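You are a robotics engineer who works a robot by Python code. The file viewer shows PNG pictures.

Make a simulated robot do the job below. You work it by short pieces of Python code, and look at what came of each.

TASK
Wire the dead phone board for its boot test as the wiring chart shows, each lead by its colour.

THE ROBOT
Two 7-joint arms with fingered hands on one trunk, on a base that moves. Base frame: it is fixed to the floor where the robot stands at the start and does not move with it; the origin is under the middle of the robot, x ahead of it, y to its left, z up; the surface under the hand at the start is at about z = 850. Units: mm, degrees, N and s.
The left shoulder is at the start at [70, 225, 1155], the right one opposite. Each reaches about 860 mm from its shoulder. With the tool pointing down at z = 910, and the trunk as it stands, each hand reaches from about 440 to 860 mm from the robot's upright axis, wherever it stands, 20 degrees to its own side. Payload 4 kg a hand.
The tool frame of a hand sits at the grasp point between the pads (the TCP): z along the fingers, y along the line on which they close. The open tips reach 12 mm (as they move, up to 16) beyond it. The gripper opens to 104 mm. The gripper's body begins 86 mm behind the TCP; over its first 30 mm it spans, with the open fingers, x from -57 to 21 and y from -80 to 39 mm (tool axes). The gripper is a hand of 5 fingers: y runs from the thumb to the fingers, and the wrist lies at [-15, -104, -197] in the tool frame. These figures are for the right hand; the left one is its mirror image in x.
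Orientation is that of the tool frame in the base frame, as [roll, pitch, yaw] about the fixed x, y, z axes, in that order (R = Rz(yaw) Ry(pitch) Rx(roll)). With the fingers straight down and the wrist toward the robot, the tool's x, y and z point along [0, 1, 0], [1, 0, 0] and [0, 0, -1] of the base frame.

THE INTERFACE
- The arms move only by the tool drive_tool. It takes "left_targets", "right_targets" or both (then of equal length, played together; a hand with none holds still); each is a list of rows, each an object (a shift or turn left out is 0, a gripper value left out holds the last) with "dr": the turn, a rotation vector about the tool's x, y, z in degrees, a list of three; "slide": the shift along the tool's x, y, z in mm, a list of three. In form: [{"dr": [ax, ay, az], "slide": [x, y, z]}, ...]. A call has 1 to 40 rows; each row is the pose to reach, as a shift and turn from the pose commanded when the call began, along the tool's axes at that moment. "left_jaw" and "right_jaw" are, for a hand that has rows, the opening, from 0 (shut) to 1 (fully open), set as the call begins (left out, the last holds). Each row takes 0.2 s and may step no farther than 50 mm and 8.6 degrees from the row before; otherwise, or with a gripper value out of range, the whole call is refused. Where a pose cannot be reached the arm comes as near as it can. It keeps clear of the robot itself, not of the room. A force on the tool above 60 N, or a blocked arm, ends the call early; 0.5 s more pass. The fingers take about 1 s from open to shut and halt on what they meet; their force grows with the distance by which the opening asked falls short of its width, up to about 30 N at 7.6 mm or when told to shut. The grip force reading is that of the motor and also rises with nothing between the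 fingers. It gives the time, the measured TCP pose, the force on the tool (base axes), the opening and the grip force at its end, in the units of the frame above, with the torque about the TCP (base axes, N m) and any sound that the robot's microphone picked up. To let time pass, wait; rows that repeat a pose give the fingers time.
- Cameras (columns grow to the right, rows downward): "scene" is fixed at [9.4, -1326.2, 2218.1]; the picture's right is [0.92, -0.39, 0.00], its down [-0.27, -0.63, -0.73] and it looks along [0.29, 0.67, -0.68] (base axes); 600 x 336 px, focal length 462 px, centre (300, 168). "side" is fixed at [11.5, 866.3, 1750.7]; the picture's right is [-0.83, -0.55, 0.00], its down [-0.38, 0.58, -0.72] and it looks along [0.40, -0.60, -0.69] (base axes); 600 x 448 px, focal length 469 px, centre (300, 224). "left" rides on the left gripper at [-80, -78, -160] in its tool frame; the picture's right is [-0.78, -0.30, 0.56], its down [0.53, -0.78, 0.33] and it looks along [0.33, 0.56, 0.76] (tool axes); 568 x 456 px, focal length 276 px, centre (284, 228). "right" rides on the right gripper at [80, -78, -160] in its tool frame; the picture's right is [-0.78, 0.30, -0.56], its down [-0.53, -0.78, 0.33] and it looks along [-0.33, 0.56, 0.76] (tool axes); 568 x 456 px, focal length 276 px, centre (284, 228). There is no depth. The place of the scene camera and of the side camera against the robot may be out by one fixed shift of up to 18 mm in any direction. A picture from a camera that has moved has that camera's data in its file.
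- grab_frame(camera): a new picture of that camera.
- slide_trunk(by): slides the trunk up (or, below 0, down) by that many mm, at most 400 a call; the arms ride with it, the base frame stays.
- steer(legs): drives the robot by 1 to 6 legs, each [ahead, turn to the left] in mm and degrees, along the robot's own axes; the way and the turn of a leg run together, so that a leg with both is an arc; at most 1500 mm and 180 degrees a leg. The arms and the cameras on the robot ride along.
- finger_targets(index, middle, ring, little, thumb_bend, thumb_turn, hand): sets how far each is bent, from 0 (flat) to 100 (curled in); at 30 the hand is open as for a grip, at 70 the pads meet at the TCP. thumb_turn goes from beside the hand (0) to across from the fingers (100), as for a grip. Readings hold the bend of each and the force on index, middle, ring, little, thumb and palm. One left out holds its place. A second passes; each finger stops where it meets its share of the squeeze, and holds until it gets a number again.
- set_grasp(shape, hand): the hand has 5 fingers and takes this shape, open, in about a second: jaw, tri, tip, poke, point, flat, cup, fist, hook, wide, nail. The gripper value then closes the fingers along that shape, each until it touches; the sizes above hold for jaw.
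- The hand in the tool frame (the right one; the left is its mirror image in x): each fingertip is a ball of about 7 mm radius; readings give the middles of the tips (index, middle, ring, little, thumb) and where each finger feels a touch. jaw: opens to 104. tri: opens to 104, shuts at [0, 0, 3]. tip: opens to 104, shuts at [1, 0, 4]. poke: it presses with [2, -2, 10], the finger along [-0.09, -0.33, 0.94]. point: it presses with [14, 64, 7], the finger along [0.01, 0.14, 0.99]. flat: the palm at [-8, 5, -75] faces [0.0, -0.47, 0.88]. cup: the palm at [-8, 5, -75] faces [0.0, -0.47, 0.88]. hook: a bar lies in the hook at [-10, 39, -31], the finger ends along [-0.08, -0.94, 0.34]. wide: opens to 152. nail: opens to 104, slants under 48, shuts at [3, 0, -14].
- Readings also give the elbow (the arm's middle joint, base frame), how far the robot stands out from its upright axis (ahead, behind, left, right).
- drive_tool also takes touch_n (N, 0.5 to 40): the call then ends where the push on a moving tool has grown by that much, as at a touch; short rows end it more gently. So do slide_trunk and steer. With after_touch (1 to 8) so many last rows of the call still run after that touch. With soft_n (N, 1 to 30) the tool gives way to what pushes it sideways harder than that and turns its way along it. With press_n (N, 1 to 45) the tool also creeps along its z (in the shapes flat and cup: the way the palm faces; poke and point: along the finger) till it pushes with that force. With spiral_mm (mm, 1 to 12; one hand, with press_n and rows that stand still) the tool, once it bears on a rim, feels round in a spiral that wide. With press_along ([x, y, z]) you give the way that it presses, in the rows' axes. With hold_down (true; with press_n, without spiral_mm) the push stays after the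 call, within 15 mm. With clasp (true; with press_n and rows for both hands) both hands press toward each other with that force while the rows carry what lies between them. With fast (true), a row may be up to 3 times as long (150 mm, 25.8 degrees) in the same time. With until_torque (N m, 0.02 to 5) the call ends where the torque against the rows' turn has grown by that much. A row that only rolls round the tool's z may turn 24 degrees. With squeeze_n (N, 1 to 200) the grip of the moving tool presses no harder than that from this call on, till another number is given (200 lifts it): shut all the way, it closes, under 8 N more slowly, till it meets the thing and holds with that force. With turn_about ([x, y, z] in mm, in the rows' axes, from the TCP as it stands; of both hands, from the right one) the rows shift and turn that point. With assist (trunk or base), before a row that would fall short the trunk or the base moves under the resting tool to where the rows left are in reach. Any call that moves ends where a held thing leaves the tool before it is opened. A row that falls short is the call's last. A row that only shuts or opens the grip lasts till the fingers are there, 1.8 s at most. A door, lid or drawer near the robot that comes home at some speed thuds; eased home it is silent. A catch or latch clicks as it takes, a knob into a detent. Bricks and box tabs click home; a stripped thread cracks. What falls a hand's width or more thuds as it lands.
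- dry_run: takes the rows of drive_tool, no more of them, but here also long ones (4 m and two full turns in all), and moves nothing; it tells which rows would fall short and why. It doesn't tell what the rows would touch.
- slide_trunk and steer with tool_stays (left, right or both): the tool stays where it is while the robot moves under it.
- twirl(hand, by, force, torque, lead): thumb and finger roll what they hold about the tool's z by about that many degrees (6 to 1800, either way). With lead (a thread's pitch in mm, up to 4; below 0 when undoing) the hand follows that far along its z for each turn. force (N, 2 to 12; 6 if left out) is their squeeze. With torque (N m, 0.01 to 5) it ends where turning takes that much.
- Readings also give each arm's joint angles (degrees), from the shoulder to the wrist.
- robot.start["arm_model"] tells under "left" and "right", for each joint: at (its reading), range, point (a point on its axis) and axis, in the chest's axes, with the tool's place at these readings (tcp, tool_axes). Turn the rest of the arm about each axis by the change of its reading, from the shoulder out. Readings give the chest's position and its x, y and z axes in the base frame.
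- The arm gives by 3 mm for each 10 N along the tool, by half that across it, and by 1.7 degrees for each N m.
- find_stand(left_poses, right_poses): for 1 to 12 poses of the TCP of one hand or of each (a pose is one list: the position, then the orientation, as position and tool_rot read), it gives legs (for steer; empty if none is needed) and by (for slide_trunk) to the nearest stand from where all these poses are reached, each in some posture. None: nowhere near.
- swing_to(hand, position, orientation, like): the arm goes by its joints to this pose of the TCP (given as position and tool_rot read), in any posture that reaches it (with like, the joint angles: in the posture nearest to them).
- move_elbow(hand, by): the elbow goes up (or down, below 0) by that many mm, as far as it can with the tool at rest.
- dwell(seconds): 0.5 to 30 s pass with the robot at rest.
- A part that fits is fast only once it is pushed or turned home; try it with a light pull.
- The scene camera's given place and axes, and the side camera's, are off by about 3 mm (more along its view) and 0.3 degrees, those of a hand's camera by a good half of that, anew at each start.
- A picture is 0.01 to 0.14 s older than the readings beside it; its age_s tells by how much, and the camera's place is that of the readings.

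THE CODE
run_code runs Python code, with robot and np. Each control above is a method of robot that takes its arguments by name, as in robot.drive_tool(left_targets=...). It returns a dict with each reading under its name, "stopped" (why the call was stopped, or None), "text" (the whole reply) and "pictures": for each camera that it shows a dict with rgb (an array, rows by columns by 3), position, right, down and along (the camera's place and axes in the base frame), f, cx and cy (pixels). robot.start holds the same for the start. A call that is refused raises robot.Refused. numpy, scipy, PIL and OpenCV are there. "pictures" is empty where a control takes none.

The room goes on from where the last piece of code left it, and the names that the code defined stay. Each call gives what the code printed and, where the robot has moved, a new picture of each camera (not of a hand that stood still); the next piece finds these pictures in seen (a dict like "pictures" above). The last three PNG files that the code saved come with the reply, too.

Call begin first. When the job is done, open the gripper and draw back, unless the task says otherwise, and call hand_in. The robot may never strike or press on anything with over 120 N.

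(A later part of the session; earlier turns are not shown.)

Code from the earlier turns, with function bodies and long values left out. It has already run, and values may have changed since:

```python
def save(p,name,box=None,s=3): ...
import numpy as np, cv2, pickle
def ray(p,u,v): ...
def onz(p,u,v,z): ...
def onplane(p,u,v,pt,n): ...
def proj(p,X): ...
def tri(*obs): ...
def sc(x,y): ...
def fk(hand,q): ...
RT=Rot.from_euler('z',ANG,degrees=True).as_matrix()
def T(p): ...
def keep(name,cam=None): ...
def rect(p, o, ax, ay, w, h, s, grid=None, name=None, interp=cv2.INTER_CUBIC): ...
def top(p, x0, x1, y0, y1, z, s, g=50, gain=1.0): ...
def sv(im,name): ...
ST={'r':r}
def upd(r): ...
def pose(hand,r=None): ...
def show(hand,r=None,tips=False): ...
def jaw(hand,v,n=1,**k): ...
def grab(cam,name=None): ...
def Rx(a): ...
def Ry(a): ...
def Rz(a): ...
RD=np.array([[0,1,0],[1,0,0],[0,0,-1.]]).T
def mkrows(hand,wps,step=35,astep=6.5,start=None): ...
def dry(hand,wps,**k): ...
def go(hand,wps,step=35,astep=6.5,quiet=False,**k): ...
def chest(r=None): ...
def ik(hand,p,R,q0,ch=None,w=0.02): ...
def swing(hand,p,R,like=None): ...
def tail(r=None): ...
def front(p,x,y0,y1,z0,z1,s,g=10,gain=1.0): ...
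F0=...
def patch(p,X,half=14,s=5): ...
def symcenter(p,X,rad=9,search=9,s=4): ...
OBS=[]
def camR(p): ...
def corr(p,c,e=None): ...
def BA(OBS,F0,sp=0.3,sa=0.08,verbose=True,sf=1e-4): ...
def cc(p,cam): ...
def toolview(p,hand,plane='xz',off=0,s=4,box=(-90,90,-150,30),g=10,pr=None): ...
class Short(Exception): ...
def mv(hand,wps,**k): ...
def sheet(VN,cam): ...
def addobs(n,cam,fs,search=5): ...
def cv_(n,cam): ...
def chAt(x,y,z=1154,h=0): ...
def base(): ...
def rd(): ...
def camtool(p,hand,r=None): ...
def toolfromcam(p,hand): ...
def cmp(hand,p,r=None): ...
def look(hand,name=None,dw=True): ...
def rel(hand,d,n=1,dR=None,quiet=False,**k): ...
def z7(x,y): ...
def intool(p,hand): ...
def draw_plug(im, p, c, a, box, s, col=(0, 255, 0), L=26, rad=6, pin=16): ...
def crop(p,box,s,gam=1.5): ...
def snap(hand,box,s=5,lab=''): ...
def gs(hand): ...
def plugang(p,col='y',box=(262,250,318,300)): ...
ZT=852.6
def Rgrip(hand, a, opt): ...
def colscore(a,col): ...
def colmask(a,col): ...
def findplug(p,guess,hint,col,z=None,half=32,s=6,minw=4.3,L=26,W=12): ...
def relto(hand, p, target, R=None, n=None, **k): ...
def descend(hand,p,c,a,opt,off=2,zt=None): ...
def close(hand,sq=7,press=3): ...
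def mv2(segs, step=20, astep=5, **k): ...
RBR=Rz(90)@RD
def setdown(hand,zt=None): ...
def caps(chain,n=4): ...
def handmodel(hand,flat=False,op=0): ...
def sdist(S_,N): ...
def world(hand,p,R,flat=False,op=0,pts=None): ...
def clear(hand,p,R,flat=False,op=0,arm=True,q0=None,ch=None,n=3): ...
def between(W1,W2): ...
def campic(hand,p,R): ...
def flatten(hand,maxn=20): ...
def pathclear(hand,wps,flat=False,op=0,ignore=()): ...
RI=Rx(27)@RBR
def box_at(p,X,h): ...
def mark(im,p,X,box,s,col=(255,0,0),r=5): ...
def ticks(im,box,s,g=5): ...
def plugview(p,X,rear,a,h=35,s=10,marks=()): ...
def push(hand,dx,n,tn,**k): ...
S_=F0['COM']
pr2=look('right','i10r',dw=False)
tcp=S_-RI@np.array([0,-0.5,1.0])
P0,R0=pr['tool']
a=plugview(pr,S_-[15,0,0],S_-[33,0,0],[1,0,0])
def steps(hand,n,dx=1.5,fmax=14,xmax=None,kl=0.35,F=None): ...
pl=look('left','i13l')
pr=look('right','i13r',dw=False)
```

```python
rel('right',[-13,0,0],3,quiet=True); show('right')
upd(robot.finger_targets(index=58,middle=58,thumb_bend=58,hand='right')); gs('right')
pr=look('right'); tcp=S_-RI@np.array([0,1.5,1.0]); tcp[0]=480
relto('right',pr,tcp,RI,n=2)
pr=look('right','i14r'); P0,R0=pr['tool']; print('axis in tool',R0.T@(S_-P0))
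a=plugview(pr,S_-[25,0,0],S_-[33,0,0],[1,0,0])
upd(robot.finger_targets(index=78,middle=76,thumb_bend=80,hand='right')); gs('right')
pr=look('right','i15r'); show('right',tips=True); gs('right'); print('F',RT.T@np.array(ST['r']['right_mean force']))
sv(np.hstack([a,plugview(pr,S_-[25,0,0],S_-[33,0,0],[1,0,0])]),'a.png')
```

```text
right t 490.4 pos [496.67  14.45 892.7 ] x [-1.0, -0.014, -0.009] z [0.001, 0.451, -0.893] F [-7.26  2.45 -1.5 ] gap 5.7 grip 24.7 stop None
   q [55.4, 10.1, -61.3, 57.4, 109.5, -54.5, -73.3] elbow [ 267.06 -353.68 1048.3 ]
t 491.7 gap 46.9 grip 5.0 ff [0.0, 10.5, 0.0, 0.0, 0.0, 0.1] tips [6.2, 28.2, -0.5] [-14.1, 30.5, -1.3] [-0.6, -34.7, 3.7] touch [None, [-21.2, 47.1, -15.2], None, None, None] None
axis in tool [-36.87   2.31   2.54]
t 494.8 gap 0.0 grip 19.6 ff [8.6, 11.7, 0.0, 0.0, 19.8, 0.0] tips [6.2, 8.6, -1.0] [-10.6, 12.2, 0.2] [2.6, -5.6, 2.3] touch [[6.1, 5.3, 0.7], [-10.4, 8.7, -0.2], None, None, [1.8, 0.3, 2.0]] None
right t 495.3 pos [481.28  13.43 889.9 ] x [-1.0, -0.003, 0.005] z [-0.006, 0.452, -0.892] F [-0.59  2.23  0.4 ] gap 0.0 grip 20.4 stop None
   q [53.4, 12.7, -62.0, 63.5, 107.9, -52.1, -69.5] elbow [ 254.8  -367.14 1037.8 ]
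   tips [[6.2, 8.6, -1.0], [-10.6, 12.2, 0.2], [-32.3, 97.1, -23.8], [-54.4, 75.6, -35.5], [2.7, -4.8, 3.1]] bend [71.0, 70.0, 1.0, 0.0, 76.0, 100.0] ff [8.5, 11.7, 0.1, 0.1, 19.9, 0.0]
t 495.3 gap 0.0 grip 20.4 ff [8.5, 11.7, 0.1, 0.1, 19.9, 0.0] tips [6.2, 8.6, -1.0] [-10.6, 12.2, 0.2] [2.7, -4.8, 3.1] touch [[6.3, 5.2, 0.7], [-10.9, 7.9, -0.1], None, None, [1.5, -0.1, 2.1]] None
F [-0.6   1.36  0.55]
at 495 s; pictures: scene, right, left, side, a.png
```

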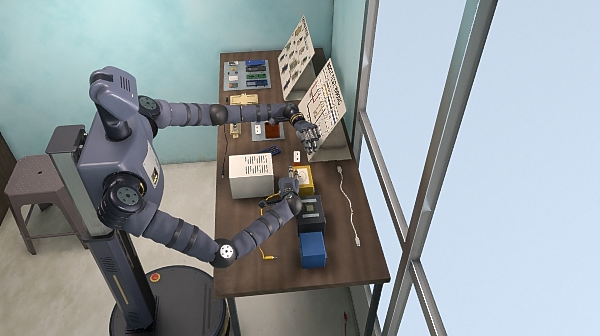

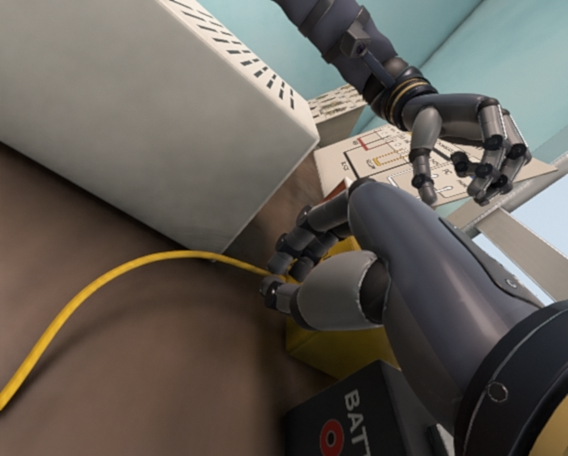

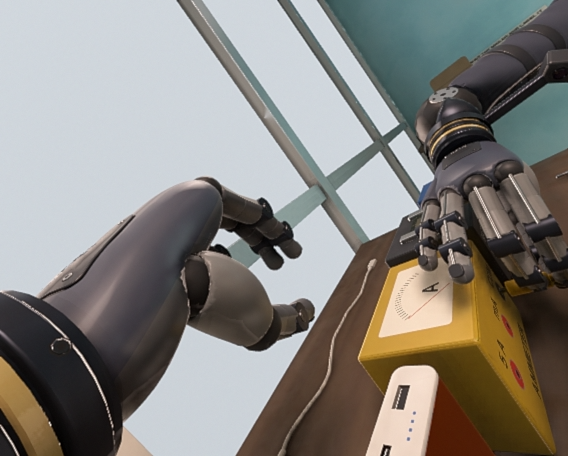

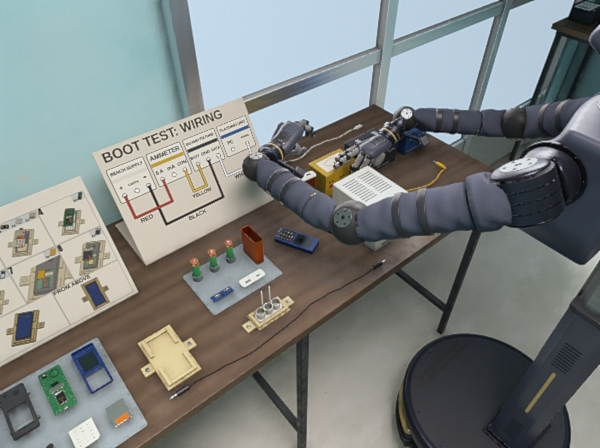

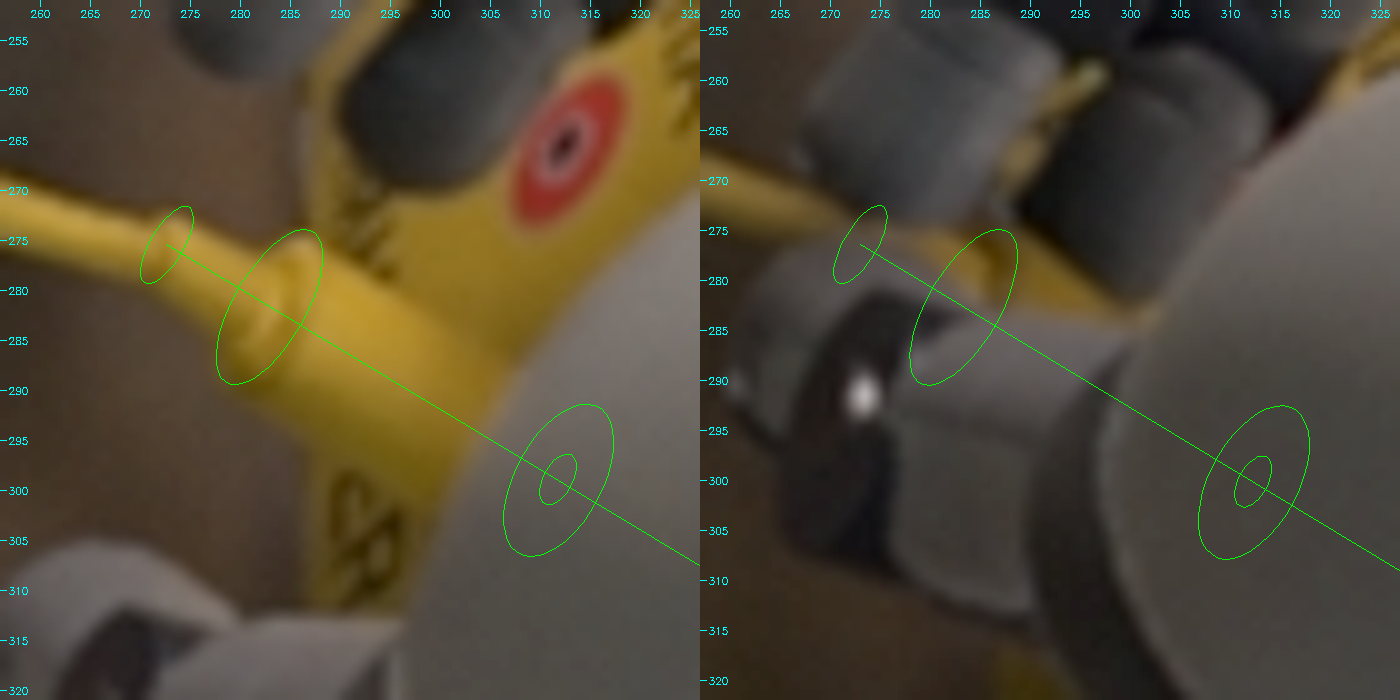

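```python
steps('right',16,2.0,30,495)
pl=look('left','i16l'); pr=look('right','i16r',dw=False); gs('right')
sv(np.hstack([plugview(pl,S_-[15,0,0],S_-[33,0,0],[1,0,0]),plugview(pr,S_-[20,0,0],S_-[33,0,0],[1,0,0])]),'a.png')
```

```text
0 [481.67  13.86 889.7 ] F [-2.7   0.94  1.2 ] ff [8.6, 11.4, 20.0] tipx 6.2 -10.6 2.7 [] 
1 [481.04  14.19 889.7 ] F [-6.21  1.1  -0.2 ] ff [8.1, 10.5, 20.2] tipx 6.2 -10.7 3.4 [] 
2 [481.39  14.41 889.6 ] F [-9.31 -0.7   1.4 ] ff [8.1, 10.4, 20.4] tipx 6.2 -11.1 3.4 [] 
3 [484.02  14.7  890.3 ] F [-11.05  -0.82  -0.6 ] ff [8.0, 10.0, 20.7] tipx 6.2 -11.1 3.4 [] 
4 [484.5   14.85 890.3 ] F [-14.92   0.49   0.8 ] ff [8.1, 9.8, 20.7] tipx 6.2 -11.1 5.0 [] 
5 [485.3   15.31 891.  ] F [-16.08  -0.5    1.4 ] ff [8.0, 9.9, 20.9] tipx 6.2 -11.2 5.5 [] 
6 [486.3   16.14 890.2 ] F [-15.53   0.09  -0.4 ] ff [10.4, 9.5, 21.0] tipx 6.2 -11.2 8.2 [] 
7 [486.84  16.1  890.1 ] F [-16.88   0.71   0.1 ] ff [11.3, 9.6, 21.2] tipx 6.2 -11.2 8.8 [] 
8 [488.25  15.6  890.  ] F [-20.48  -0.83   0.1 ] ff [12.5, 9.6, 21.9] tipx 6.1 -11.2 8.6 [] 
9 [488.73  15.75 890.  ] F [-22.56  -1.89   0.3 ] ff [14.3, 9.5, 22.1] tipx 6.1 -11.2 8.6 [] 
10 [488.06  15.86 890.6 ] F [-25.77  -3.    -1.8 ] ff [15.7, 9.2, 22.3] tipx 6.7 -11.2 9.9 [] 
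11 [488.72  15.43 890.  ] F [-29.74  -0.68   0.6 ] ff [18.8, 9.5, 22.2] tipx 6.7 -11.2 9.9 [] 
12 [489.16  15.36 890.1 ] F [-31.1   -0.68   0.9 ] ff [20.2, 9.2, 22.6] tipx 7.4 -11.2 9.9 [] 
t 501.9 gap 0.0 grip 25.9 ff [20.5, 9.1, 0.0, 0.0, 22.5, 0.1] tips [7.4, 8.8, 0.6] [-11.2, 9.9, -1.5] [9.9, -5.3, 2.9] touch [[4.9, 6.0, 0.7], [-9.8, 4.6, 0.9], None, None, [8.1, -1.6, 1.6]] None
at 502 s; pictures: scene, right, left, side, a.png
```

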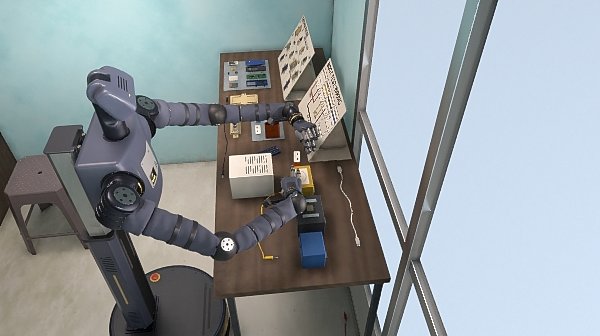

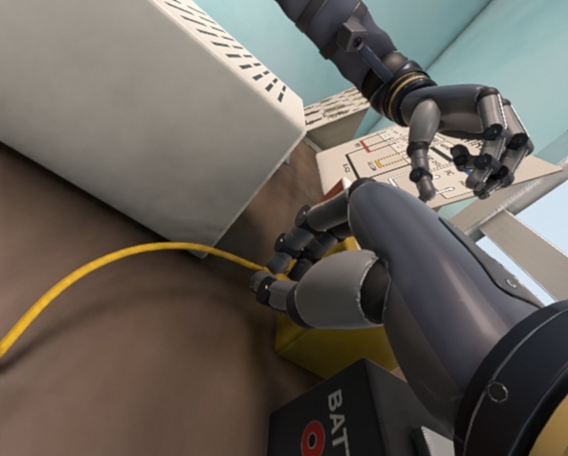

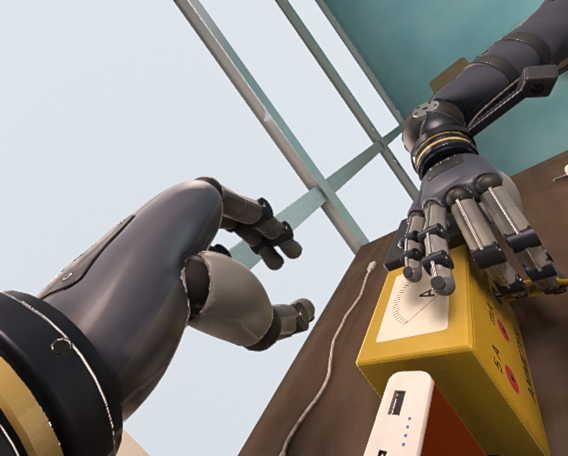

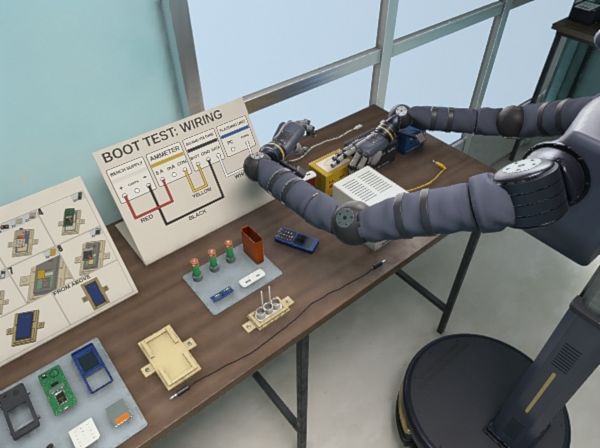

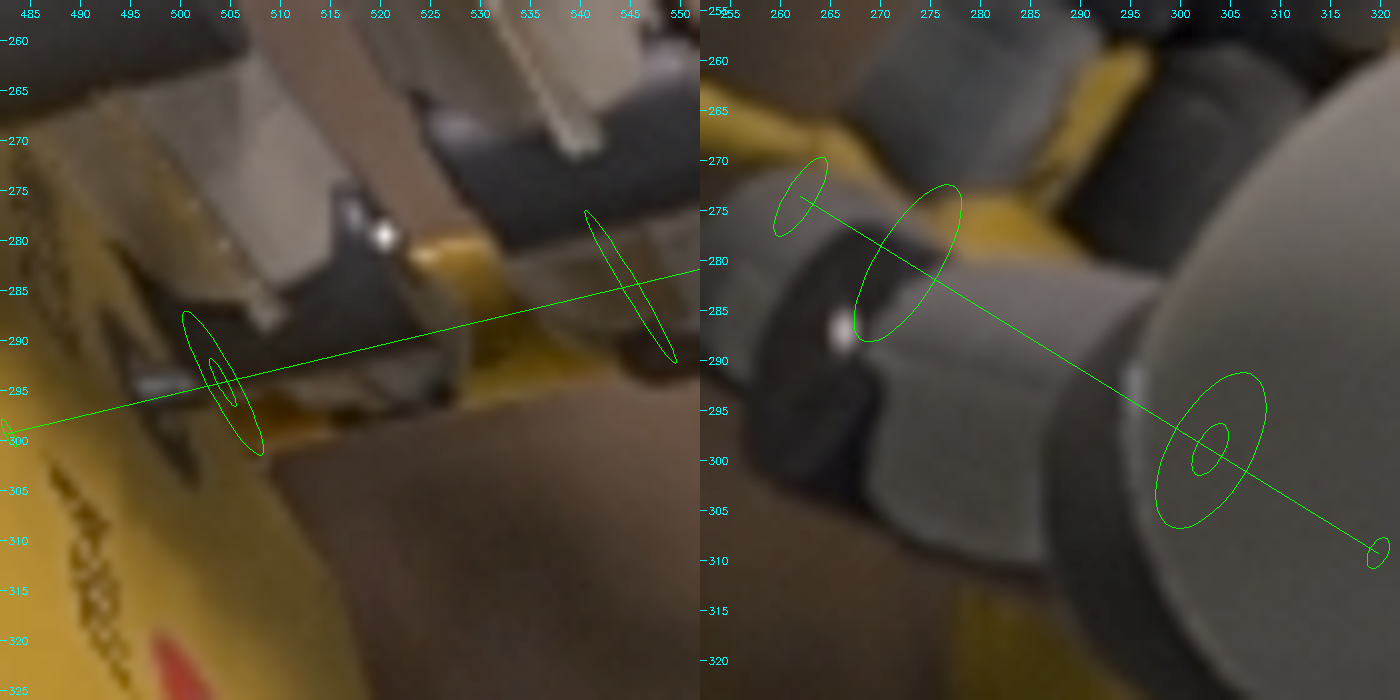

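```python
def pull(hand,n,dx=1.5,fmax=4):
    F=RT.T@np.array(ST['r'][hand+'_wrist_force'])
    for i in range(n):
        lat=np.clip(0.35*F[1:],-0.8,0.8)
        r=rel(hand,[-dx,lat[0],lat[1]],1,quiet=True); h=[l for l in r['text'].split('\n') if 'heard' in l]
        F=RT.T@np.array(r[hand+'_wrist_force']); t=r[hand+'_fingertips']
        print(i,pose(hand)[0],'F',F,'tipx',t[0][0],t[1][0],t[4][0],h,r['stopped'] or '')
        if F[0]>fmax or r['stopped']: break
rel('right',[-10,0,0],3,quiet=True); show('right')
pull('right',12,1.5,4)
pl=look('left','i17l'); pr=look('right','i17r',dw=False); gs('right'); print('F',RT.T@np.array(ST['r']['right_mean force']))
sv(np.hstack([plugview(pl,S_-[15,0,0],S_-[33,0,0],[1,0,0]),plugview(pr,S_-[20,0,0],S_-[33,0,0],[1,0,0])]),'a.png')
```

```text
right t 502.7 pos [489.65  14.46 889.6 ] x [-1.0, -0.021, 0.003] z [-0.013, 0.452, -0.892] F [-16.66   3.4    0.8 ] gap 0.0 grip 24.2 stop None
   q [54.8, 10.6, -61.7, 58.6, 109.7, -54.3, -72.7] elbow [ 261.81 -355.   1045.9 ]
0 [489.4  14.6 889.6] F [-14.2    1.55   0.1 ] tipx 6.9 -11.2 9.0 [] 
1 [489.08  14.6  889.7 ] F [-10.21   0.17   0.4 ] tipx 6.3 -11.2 9.0 [] 
2 [487.99  15.1  890.5 ] F [-9.6   0.57  1.2 ] tipx 6.3 -11.2 9.0 [] 
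3 [487.83  15.26 890.5 ] F [-7.15  0.08 -0.3 ] tipx 6.3 -11.2 9.0 [] 
4 [487.57  15.07 890.6 ] F [-5.65  0.65 -1.3 ] tipx 6.3 -11.2 8.2 [] 
5 [486.97  14.68 891.  ] F [-3.29 -0.19  1.5 ] tipx 6.0 -11.2 8.2 [] 
6 [486.67  14.27 891.2 ] F [-0.87  0.78 -0.6 ] tipx 6.0 -11.2 8.2 [] 
7 [484.98  15.   892.1 ] F [ 1.58  1.33 -0.8 ] tipx 6.0 -11.2 8.2 [] 
8 [484.47  14.95 892.  ] F [ 4.13 -0.81  0.2 ] tipx 5.2 -11.2 7.2 [] 
t 507.4 gap 0.0 grip 21.2 ff [9.3, 11.9, 0.0, 0.1, 20.8, 0.0] tips [5.2, 7.7, -0.8] [-11.2, 9.9, -1.5] [7.2, -4.9, 2.9] touch [[4.1, 5.5, 1.8], [-11.8, 6.0, -0.3], None, None, [5.7, -0.7, 2.8]] None
F [5.02 0.62 0.11]
at 507 s; pictures: scene, right, left, side, a.png
```

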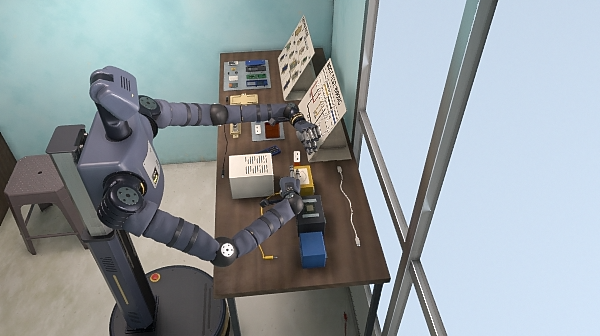

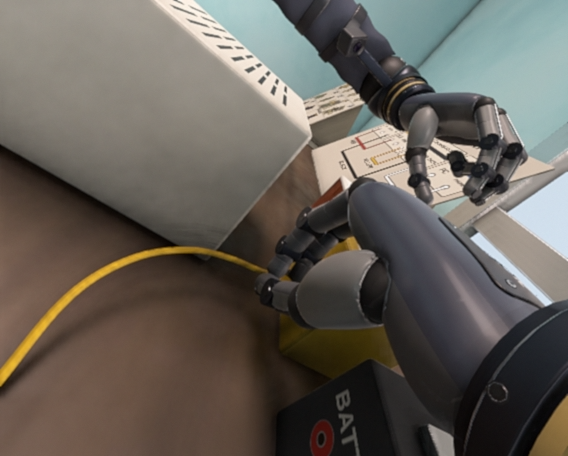

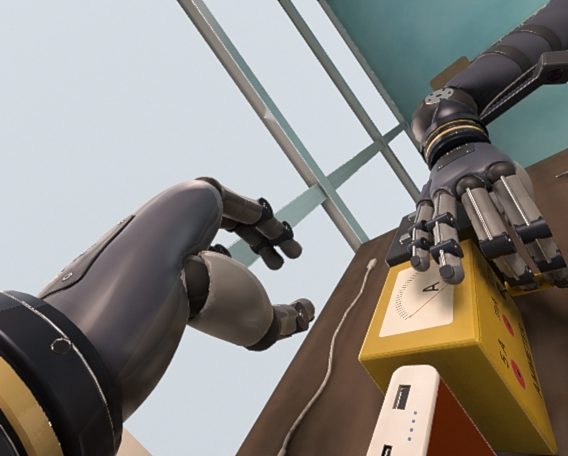

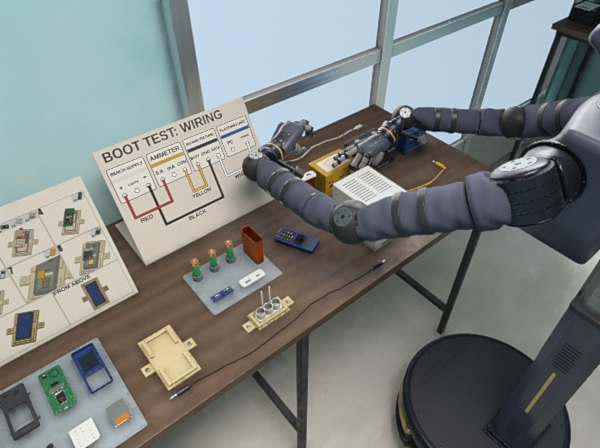

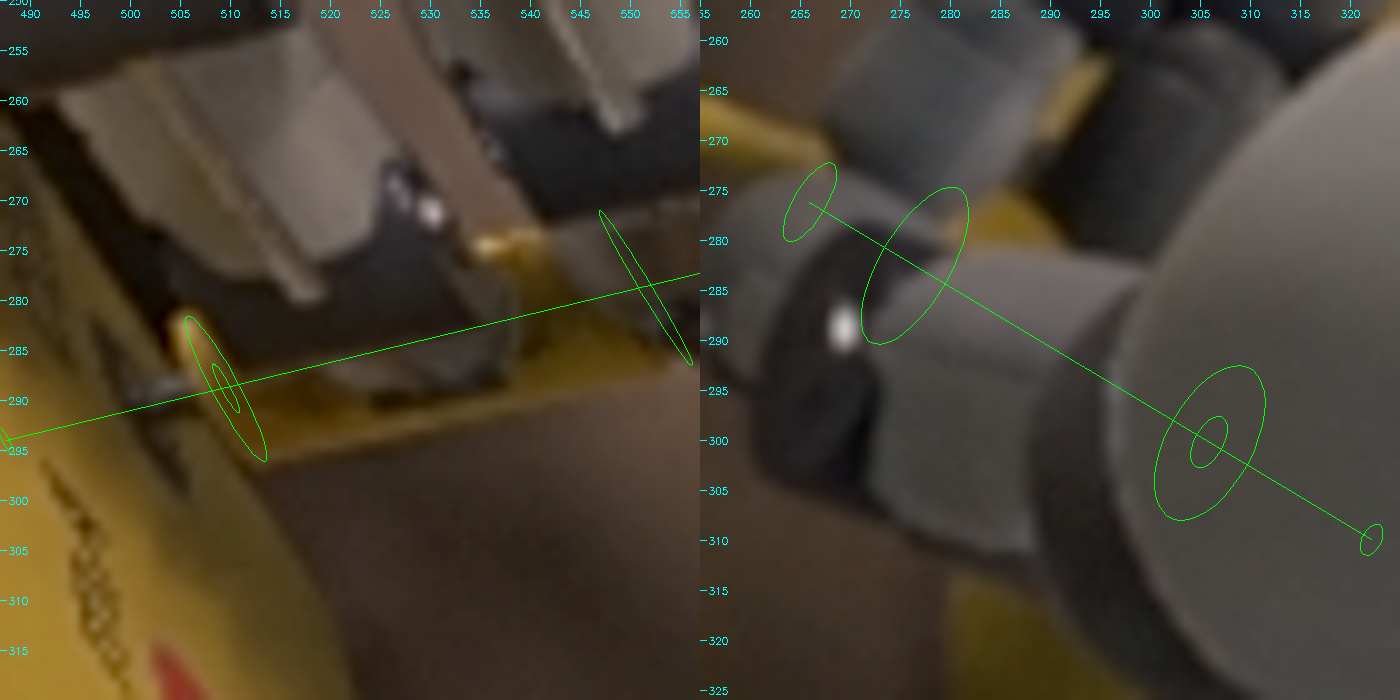

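```python
rel('right',[3.5,0,0],1,quiet=True); show('right')
upd(robot.finger_targets(index=58,middle=58,thumb_bend=58,hand='right')); gs('right')
P0,R0=pose('right'); rel('right',-R0[:,2]*30+np.array([-5,0,0]),3,quiet=True)
mv('right',[([465,-70,960],Rx(15)@RBR),([440,-200,960],Rz(70)@RD)])
upd(robot.set_grasp(shape='tri',hand='right')); jaw('right',0.27)
pl=look('left','i18l'); pr=look('right','y6',dw=False)
sv(np.hstack([top(pr,230,530,-330,50,ZT+5,2,50),plugview(pl,S_-[15,0,0],S_-[33,0,0],[1,0,0],h=30)]),'a.png')
```

```text
right t 508.3 pos [484.87  14.02 891.3 ] x [-1.0, -0.003, 0.002] z [-0.003, 0.452, -0.892] F [-2.27 -1.13  0.3 ] gap 0.0 grip 22.4 stop None
   q [54.1, 11.6, -61.8, 61.3, 108.5, -52.8, -70.7] elbow [ 260.42 -362.98 1043.5 ]
t 509.7 gap 34.5 grip 0.1 ff [0.1, 0.0, 0.0, 0.0, 0.0, 0.1] tips [5.7, 24.3, 3.8] [-10.5, 24.2, 3.2] [-0.9, -24.8, 2.8] touch None None
right t 513.2 pos [ 441.19 -201.2   960.3 ] x [-0.939, 0.344, 0.002] z [0.0, 0.006, -1.0] F [-0.13  0.07  0.1 ] gap 34.2 grip 0.0 stop None
   q [68.1, 46.7, -72.9, 101.9, 87.9, -58.4, -20.4] elbow [ 214.87 -538.88 1142.5 ]
   err [ 1.19 -1.2   0.3 ] [ 0.32 -0.01 -0.1 ]
at 517 s; pictures: scene, right, side, a.png
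```

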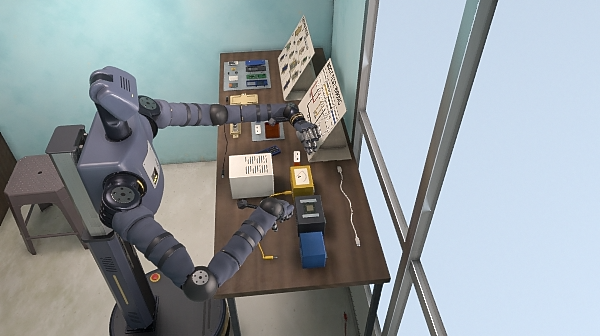

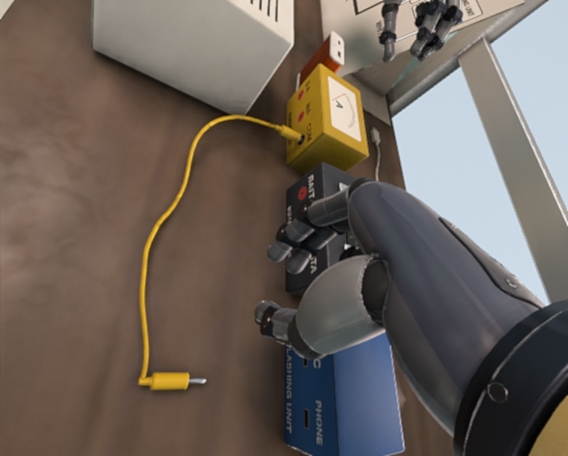

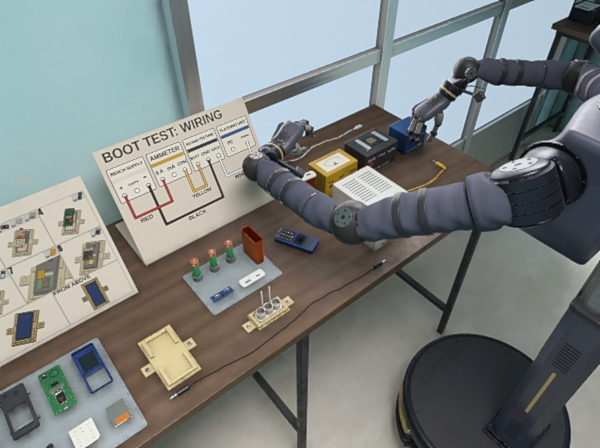

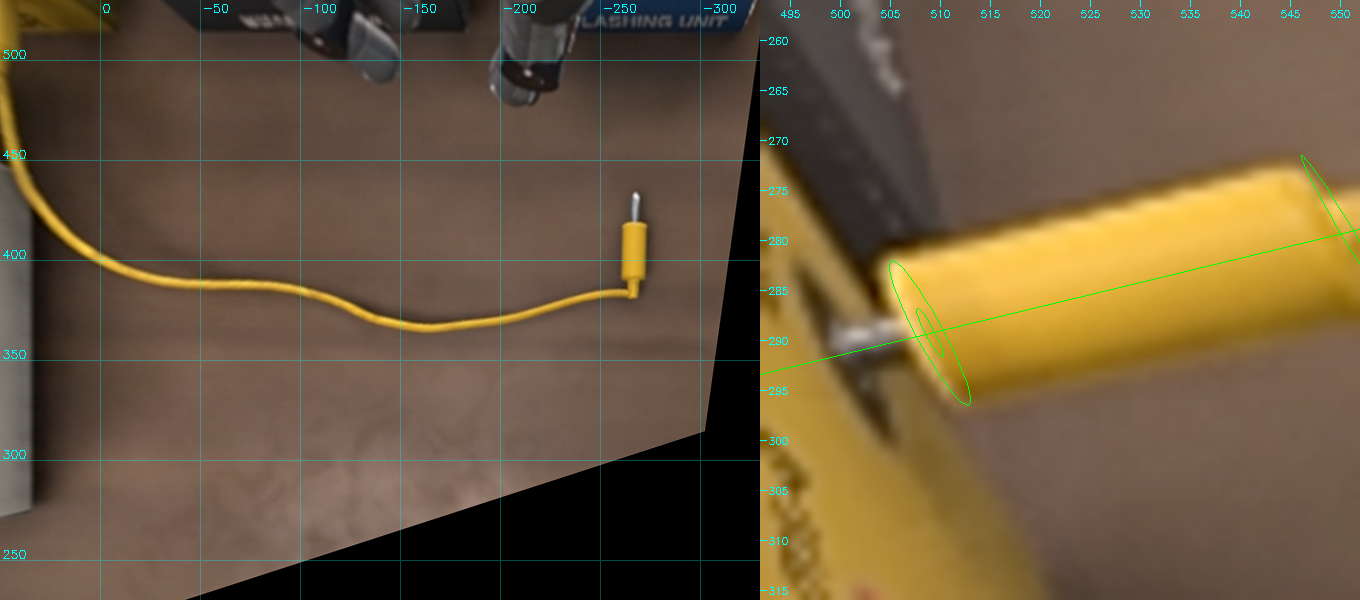

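```python
RAR=Rz(-90)@RD; RAL=Rz(90)@RD
q0=[70,30,-75,85,30,-80,130]
for n,p_,R_ in [('pick',[403,-267,863],RAR),('batt',[496,-65,894],RAR),('batt-15',[496,-65,894],Rx(15)@RAR),('batt-30',[496,-65,894],Rx(30)@RAR),('gnd',[496,-107,894],RAR),('data',[496,-152,894],RAR),('phone',[496,-295,894],RAR)]:
    print(n,clear('right',p_,R_,q0=q0)[:3])
wp=[([420,-230,960],RD),([400,-255,930],RAR)]
print(dry('right',wp)['text'])
```

```text
pick ([(-0.6, 'index', 'table'), (78.0, 'cam', 'fixture'), (81.0, 'cam', 'clamps')], [74.0, 27.0, -98.0, 97.0, 62.0, -112.0, 162.0], np.float64(0.0))
batt ([(3.0, 'index', 'fixture'), (20.2, 'index', 'clamps'), (24.1, 'thumb', 'ammeter')], [74.0, -16.0, -88.0, 38.0, 54.0, -112.0, 142.0], np.float64(0.0))
batt-15 ([(2.3, 'index', 'fixture'), (19.3, 'index', 'clamps'), (28.2, 'index', 'table')], [67.0, -5.0, -71.0, 56.0, 46.0, -111.0, 143.0], np.float64(0.0))
batt-30 ([(1.1, 'index', 'fixture'), (18.2, 'index', 'clamps'), (26.4, 'index', 'table')], [64.0, 4.0, -67.0, 67.0, 54.0, -103.0, 144.0], np.float64(0.0))
gnd ([(3.0, 'index', 'fixture'), (20.2, 'index', 'clamps'), (30.4, 'index', 'table')], [76.0, -7.0, -93.0, 51.0, 60.0, -112.0, 146.0], np.float64(0.0))
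data ([(3.0, 'index', 'fixture'), (26.4, 'thumb', 'clamps'), (30.4, 'index', 'table')], [77.0, 2.0, -94.0, 60.0, 62.0, -112.0, 148.0], np.float64(0.0))
phone ([(3.0, 'index', 'flash'), (30.4, 'index', 'table'), (70.0, 'thumb', 'fixture')], [74.0, 24.0, -88.0, 78.0, 54.0, -112.0, 142.0], np.float64(0.0))
every row is in reach
right fingertips at the last pose, as now bent (base frame): [[307.0, -382.0, 926.0], [291.0, -377.0, 926.0], [284.0, -346.0, 985.0], [274.0, -341.0, 992.0], [312.0, -339.0, 927.0]]
at 517 s; pictures: scene, side
```

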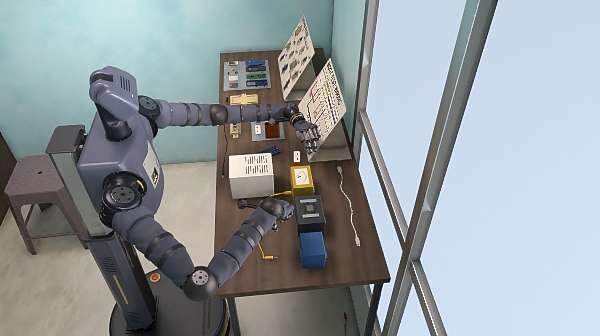

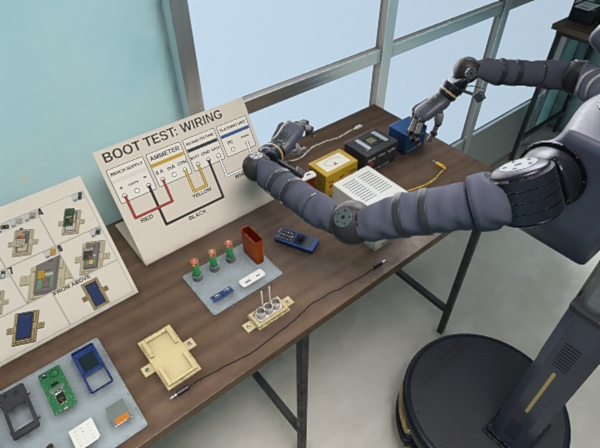

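```python
mv('left',[([560,170,1080],Rz(-50)@Ry(-30)@RD),([430,300,1150],Rz(-10)@Ry(-10)@RD)])
mv('right',[([420,-230,960],RD),([385,-262,905],RAR)])
pr=look('right','y7'); cR,aR,v2=findplug(pr,[405,-267],[1,0],'y'); sv(v2,'a.png')
g=cR-2*aR
d=dry('right',[([g[0],g[1],863],Rgrip('right',aR,'A')),([420,-200,900],Rx(10)@RAR),([470,-66,894],Rx(20)@RAR),([498,-66,894],Rx(20)@RAR)],step=50); print(d['text'])
```

```text
left t 519.8 pos [ 428.85  301.15 1152.  ] x [0.174, 0.985, -0.002] z [0.176, -0.033, -0.984] F [0.16 0.15 0.  ] gap 25.8 grip 0.0 stop None
   q [72.8, 85.7, -52.8, 114.1, 82.0, -64.0, 19.9] elbow [  29.8   464.89 1222.2 ]
   err [-1.15  1.15  2.  ] [-0.15 -0.28  0.  ]
right t 525.2 pos [ 385.7  -259.44  905.  ] x [1.0, -0.0, -0.002] z [-0.002, -0.005, -1.0] F [ 0.03 -0.1  -1.1 ] gap 26.8 grip 0.0 stop None
   q [80.7, 27.3, -100.8, 102.9, 70.4, -113.8, 167.0] elbow [ 286.61 -446.05 1173.7 ]
   err [ 0.7   2.56 -0.  ] [-0.3  0.1  0. ]
plug [ 403.86 -266.02] dir -2.3 len 28.0 w 11.2
every row is in reach
right fingertips at the last pose, as now bent (base frame): [[457.0, -231.0, 883.0], [440.0, -226.0, 883.0], [427.0, -216.0, 948.0], [416.0, -214.0, 955.0], [461.0, -191.0, 899.0]]
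at 526 s; pictures: scene, right, left, side, a.png
```

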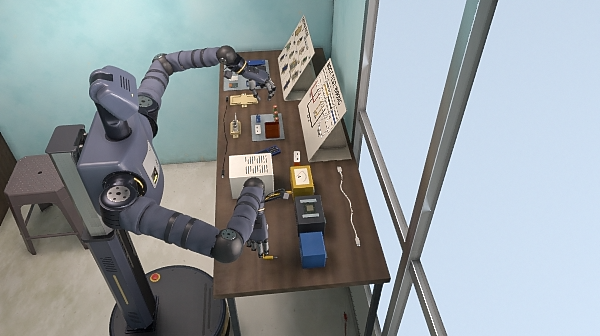

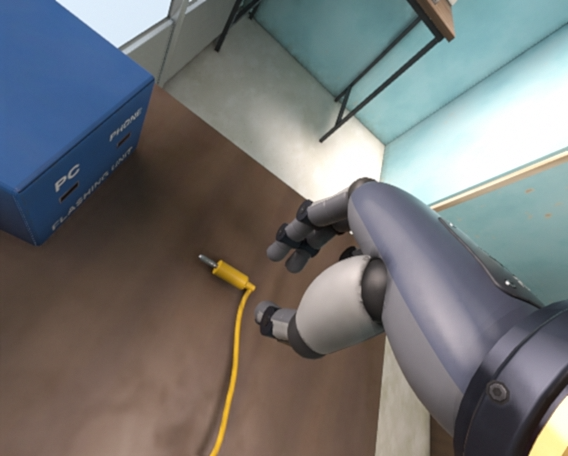

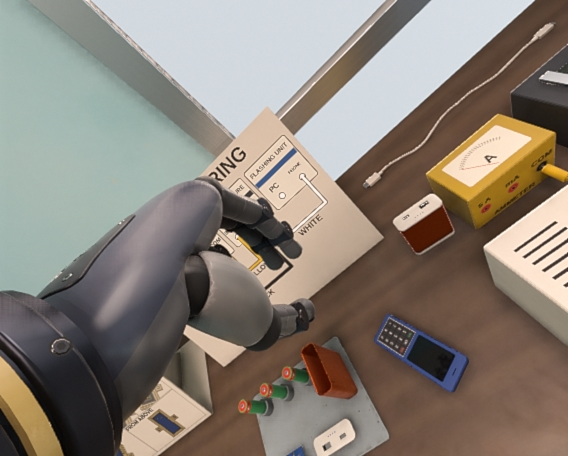

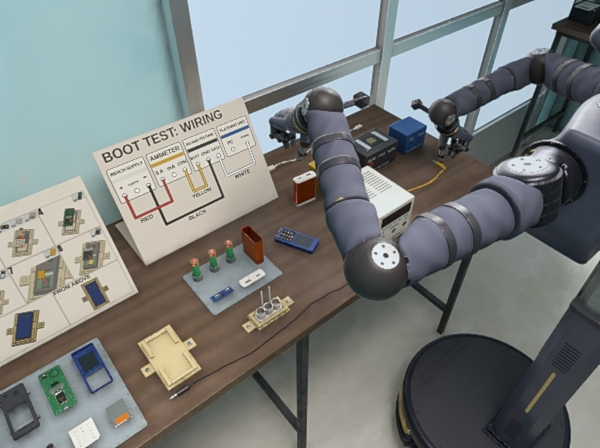

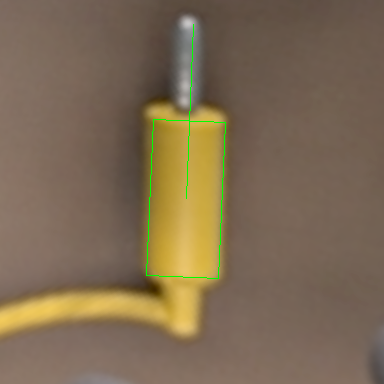

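```python
for n,fs in {'y7':['PC','PHONE'],'y6':['PC','PHONE','BATT','mA','A5'],'u_r':['PHONE'],'i10r':['BATT','GND'],'i14r':['mA','BATT'],'i9r':['mA']}.items(): addobs(n,'right',fs)
for n,fs in {'u_l':['PC'],'i18l':['mA','A5']}.items(): addobs(n,'left',fs)
C,Fp,E=BA(OBS,F0,sp=0.7,sa=0.05,verbose=False); print(C)
for f in Fp: print(f,Fp[f],Fp[f]-F0[f])
print({k:np.round(v[:3],1).tolist() for k,v in E.items() if k in ('y7','y6','u_r','i10r','i14r','i9r','u_l','i18l')})
```

```text
y7 PC 0.9 [ 0.   -0.35 -3.02] | y7 PHONE 0.86 [ 0.   -0.89 -2.69] | 
y6 PC 0.41 [ 0.    1.2  -6.72] | y6 PHONE 0.9 [ 0.   -0.45 -1.69] | y6 BATT 0.76 [ 0.    0.17 -0.74] | y6 mA 0.87 [ 0.    0.17 -0.62] | y6 A5 0.86 [ 0.    0.37 -0.34] | 
u_r PHONE 0.96 [ 0.   -0.05 -0.47] | 
i10r BATT 0.82 [ 0.    1.46 -4.07] | i10r GND 0.8 [ 0.    0.74 -3.68] | 
i14r mA 0.59 [ 0.    0.01 -1.13] | i14r BATT 0.76 [ 0.   -0.64 -1.29] | 
i9r mA -0.08 [ 0.    0.9  -5.12] | 
u_l PC 0.68 [0.   5.57 1.97] | 
i18l mA 0.79 [0.   0.61 0.14] | i18l A5 0.68 [ 0.    0.   -0.17] | 
{'right': array([ 0.34, -0.41,  2.9 ,  0.18, -0.28, -0.09, -0.  ]), 'left': array([-0.72, -0.99, -0.39,  0.01,  0.  ,  0.2 , -0.  ])}
A5 [516.92  99.18 889.13] [-0.28 -0.24  0.02]
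BATT [517.2  -68.09 889.04] [-0.36 -0.25  0.04]
COM [517.18  15.02 888.98] [-0.26 -0.23 -0.07]
DATA [ 517.09 -155.16  889.05] [-0.36 -0.26  0.1 ]
GND [ 517.02 -110.1   889.2 ] [-0.27 -0.24  0.02]
PC [ 517.19 -249.21  888.96] [-0.56 -0.14  0.26]
PHONE [ 517.3  -297.26  888.92] [-0.51 -0.12  0.23]
earth [271.93  98.45 894.57] [-0.19 -0.25  0.35]
mA [517.01  57.09 888.98] [-0.15 -0.18 -0.24]
minus [271.95  56.53 894.58] [-0.28 -0.25  0.42]
plus [272.01 140.55 894.49] [-0.12 -0.23  0.27]
{'i10r': [1.0, -0.0, 0.7], 'i14r': [-0.1, 0.5, 0.2], 'i18l': [0.0, -0.2, 0.2], 'u_r': [-0.1, -0.2, -0.2], 'y6': [0.0, -0.0, 0.2], 'y7': [0.3, -0.5, 0.3]}
at 526 s; pictures: none, as the robot has not moved
```

```python
CAL=dict(C)
for f in Fp: F0[f]=Fp[f].copy()
aR=np.array([1,-0.01]); descend('right',pr,cR,aR,'A',2); close('right')
rel('right',[0,0,25],3,quiet=True); gs('right')
RI=Rx(20)@RAR; PT=np.array([31,-3,5.3]); S_=F0['BATT']
tcp=S_-np.array([17,0,0])-RI@PT
wp=[([430,-190,905],Rx(10)@RAR),(tcp+[-5,0,5],RI),(tcp,RI)]; print(pathclear('right',wp))
mv('right',wp,step=15,astep=4); gs('right')
pr=look('right','j1')
def toolpic(p,hand):
    P_,R_=p['tool']; q=dict(p); q['position']=R_.T@(p['position']-P_)
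    for k in ['right','down','along']: q[k]=R_.T@p[k]
    return q
def toolplane(p,hand,z,box=(-30,50,-25,25),s=10,g=5):
    # picture of the plane z=const in tool axes; x to the right, y up
    q=toolpic(p,hand); im=rect(q,[box[0],box[3],z],[1,0,0],[0,-1,0],box[1]-box[0],box[3]-box[2],s)
    im=np.clip(255*(im/255.)**(1/1.3),0,255).astype(np.uint8); ov=im.copy()
    for u in np.arange(np.ceil(box[0]/g)*g,box[1],g): c=int(round((u-box[0])*s)); cv2.line(ov,(c,0),(c,im.shape[0]),(0,255,255),1)
    for v in np.arange(np.ceil(box[2]/g)*g,box[3],g): c=int(round((box[3]-v)*s)); cv2.line(ov,(0,c),(im.shape[1],c),(0,255,255),1)
    im=cv2.addWeighted(ov,0.22,im,0.78,0)
    for u in np.arange(np.ceil(box[0]/g)*g,box[1],g): cv2.putText(im,'%g'%u,(int((u-box[0])*s)+1,10),0,0.35,(0,255,255),1)
    for v in np.arange(np.ceil(box[2]/g)*g,box[3],g): cv2.putText(im,'%g'%v,(1,int((box[3]-v)*s)-1),0,0.35,(0,255,255),1)
    return im
sv(toolplane(pr,'right',5.3,s=14),'a.png')
```

```text
target [ 401.86 -266.  ] at [ 400.45 -265.42  861.8 ]
t 529.2 gap 28.0 grip 0.0 ff [0.3, 0.3, 0.1, 0.0, 0.1, 0.0] tips [8.7, 21.0, 4.1] [-7.5, 20.8, 4.9] [-0.1, -22.2, 3.0] touch None stopped in row 7 (right hand): the force on the tool changed by as much as was asked; the commanded pose now lies on the row's line, as far along as the tool got
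t 532.5 gap 7.1 grip 6.8 ff [5.5, 3.1, 0.0, 0.1, 6.7, 0.1] tips [8.1, 7.8, 4.2] [-9.1, 8.6, 4.3] [-0.7, -13.1, 1.8] touch [[7.4, 5.9, 7.8], [-9.1, 3.8, 5.5], None, None, [0.2, -7.4, 4.0]] None
t 533.4 gap 7.1 grip 6.8 ff [3.3, 2.9, 0.1, 0.0, 6.3, 0.0] tips [8.1, 7.8, 4.2] [-9.1, 8.6, 4.3] [-0.7, -13.1, 1.8] touch [[9.0, 3.3, 4.7], [-10.1, 3.6, 5.2], None, None, [-0.5, -9.0, 4.6]] None
[(24.4, 'middle', 'table'), (31.6, 'index', 'table'), (26.6, 'index', 'table')]
right t 537.1 pos [469.06 -73.12 891.5 ] x [1.0, -0.003, 0.002] z [0.003, 0.347, -0.938] F [-0.77 -0.55 -0.5 ] gap 7.1 grip 7.2 stop None
   q [80.6, 3.9, -97.0, 69.4, 77.1, -95.1, 157.1] elbow [ 317.64 -313.32 1171.  ]
   err [-0.14 -0.39 -1.5 ] [ 0.3 -0.1 -0.2]
t 537.1 gap 7.1 grip 7.2 ff [3.4, 2.8, 0.0, 0.1, 6.4, 0.0] tips [8.1, 7.8, 4.2] [-9.1, 8.6, 4.3] [0.3, -12.5, 2.4] touch [[9.0, 3.0, 6.1], [-8.5, 3.0, 4.8], None, None, [0.0, -7.8, 4.3]] None
at 538 s; pictures: scene, right, side, a.png
```

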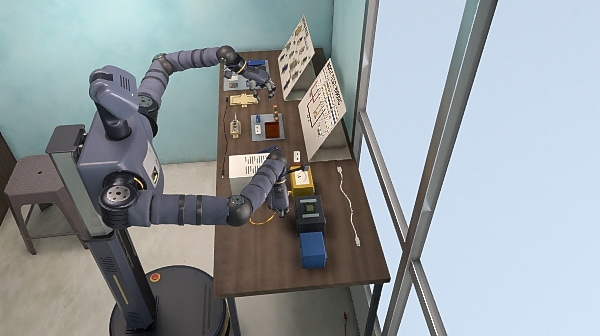

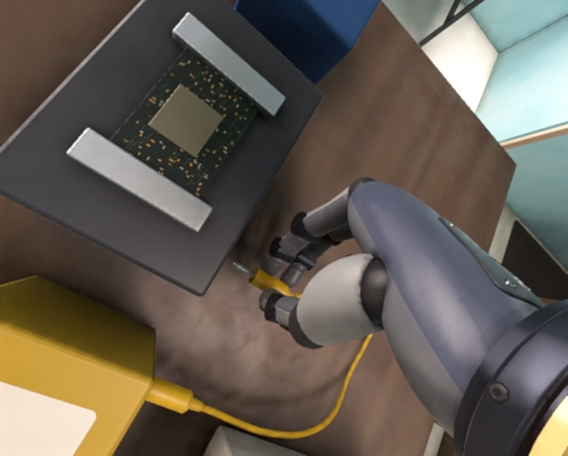

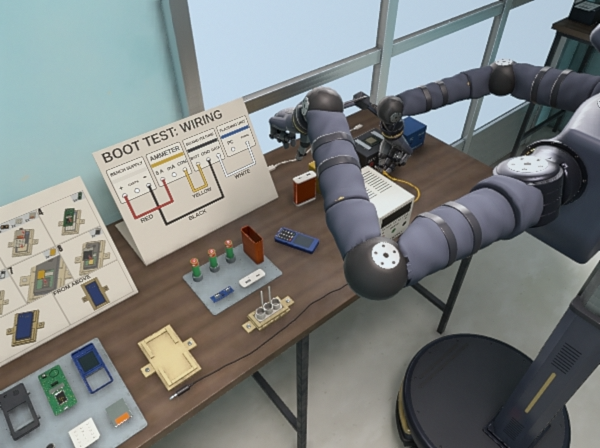

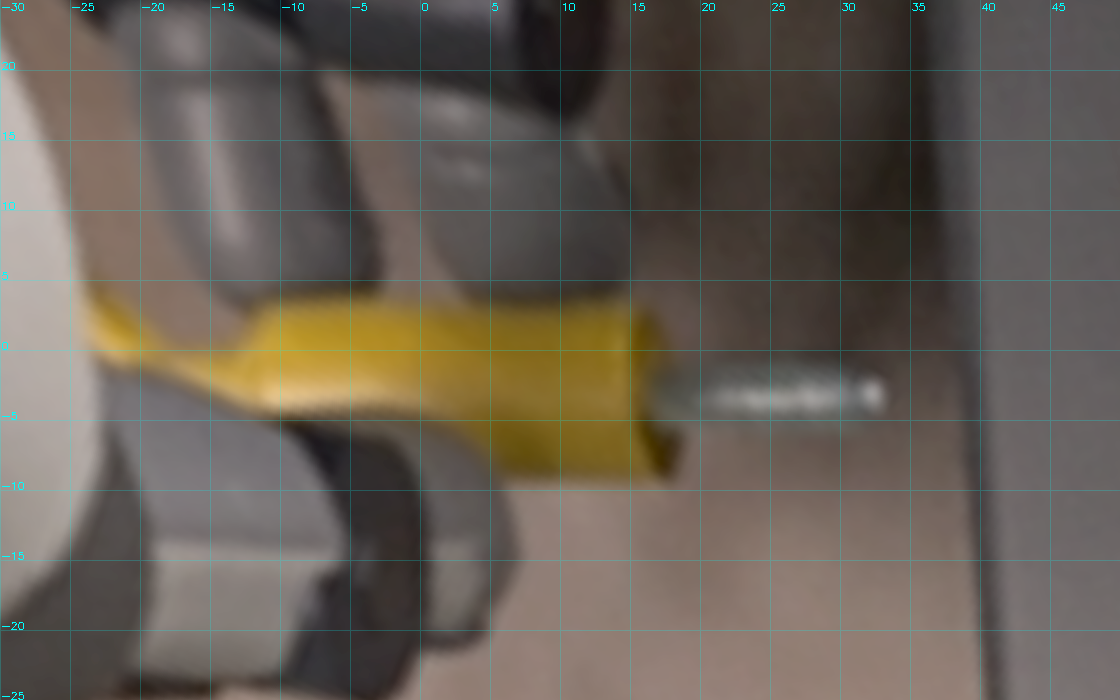

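```python
def align(hand,p,PT,S,gap):
    P0,R0=p['tool']; tip=P0+R0@np.array(PT,float); d=S-tip-[gap,0,0]; print('tip',tip,'correct',d); rel(hand,d,1,quiet=True)
def depth(hand,PT,S):
    P0,R0=pose(hand); return (P0+R0@np.array(PT,float))-S
PT=[33.2,-3.2,5.1]
align('right',pr,PT,S_,5)
pr=look('right','j2'); align('right',pr,PT,S_,4)
push('right',14,14,3.0); print('tip-socket',depth('right',PT,S_))
```

```text
tip [502.63 -68.44 888.48] correct [9.57 0.35 0.56]
tip [511.33 -67.58 890.71] correct [ 1.87 -0.52 -1.67]
moved [ 8.79  0.02 -1.3 ] at [489.41 -72.54 891.8 ] F [-0.98  0.11 -1.  ] | stop []
t 541.9 gap 7.1 grip 6.2 ff [3.8, 2.4, 0.0, 0.0, 6.2, 0.0] tips [8.9, 8.4, 4.0] [-9.1, 7.9, 4.8] [0.6, -12.7, 1.6] touch [[7.8, 2.9, 4.5], [-9.1, 2.7, 6.1], None, None, [-0.3, -7.8, 3.8]] stopped in row 11 (right hand): the force on the tool changed by as much as was asked; the commanded pose now lies on the row's line, as far along as the tool got
tip-socket [ 5.44  0.19 -0.87]
at 542 s; pictures: scene, right, side
```

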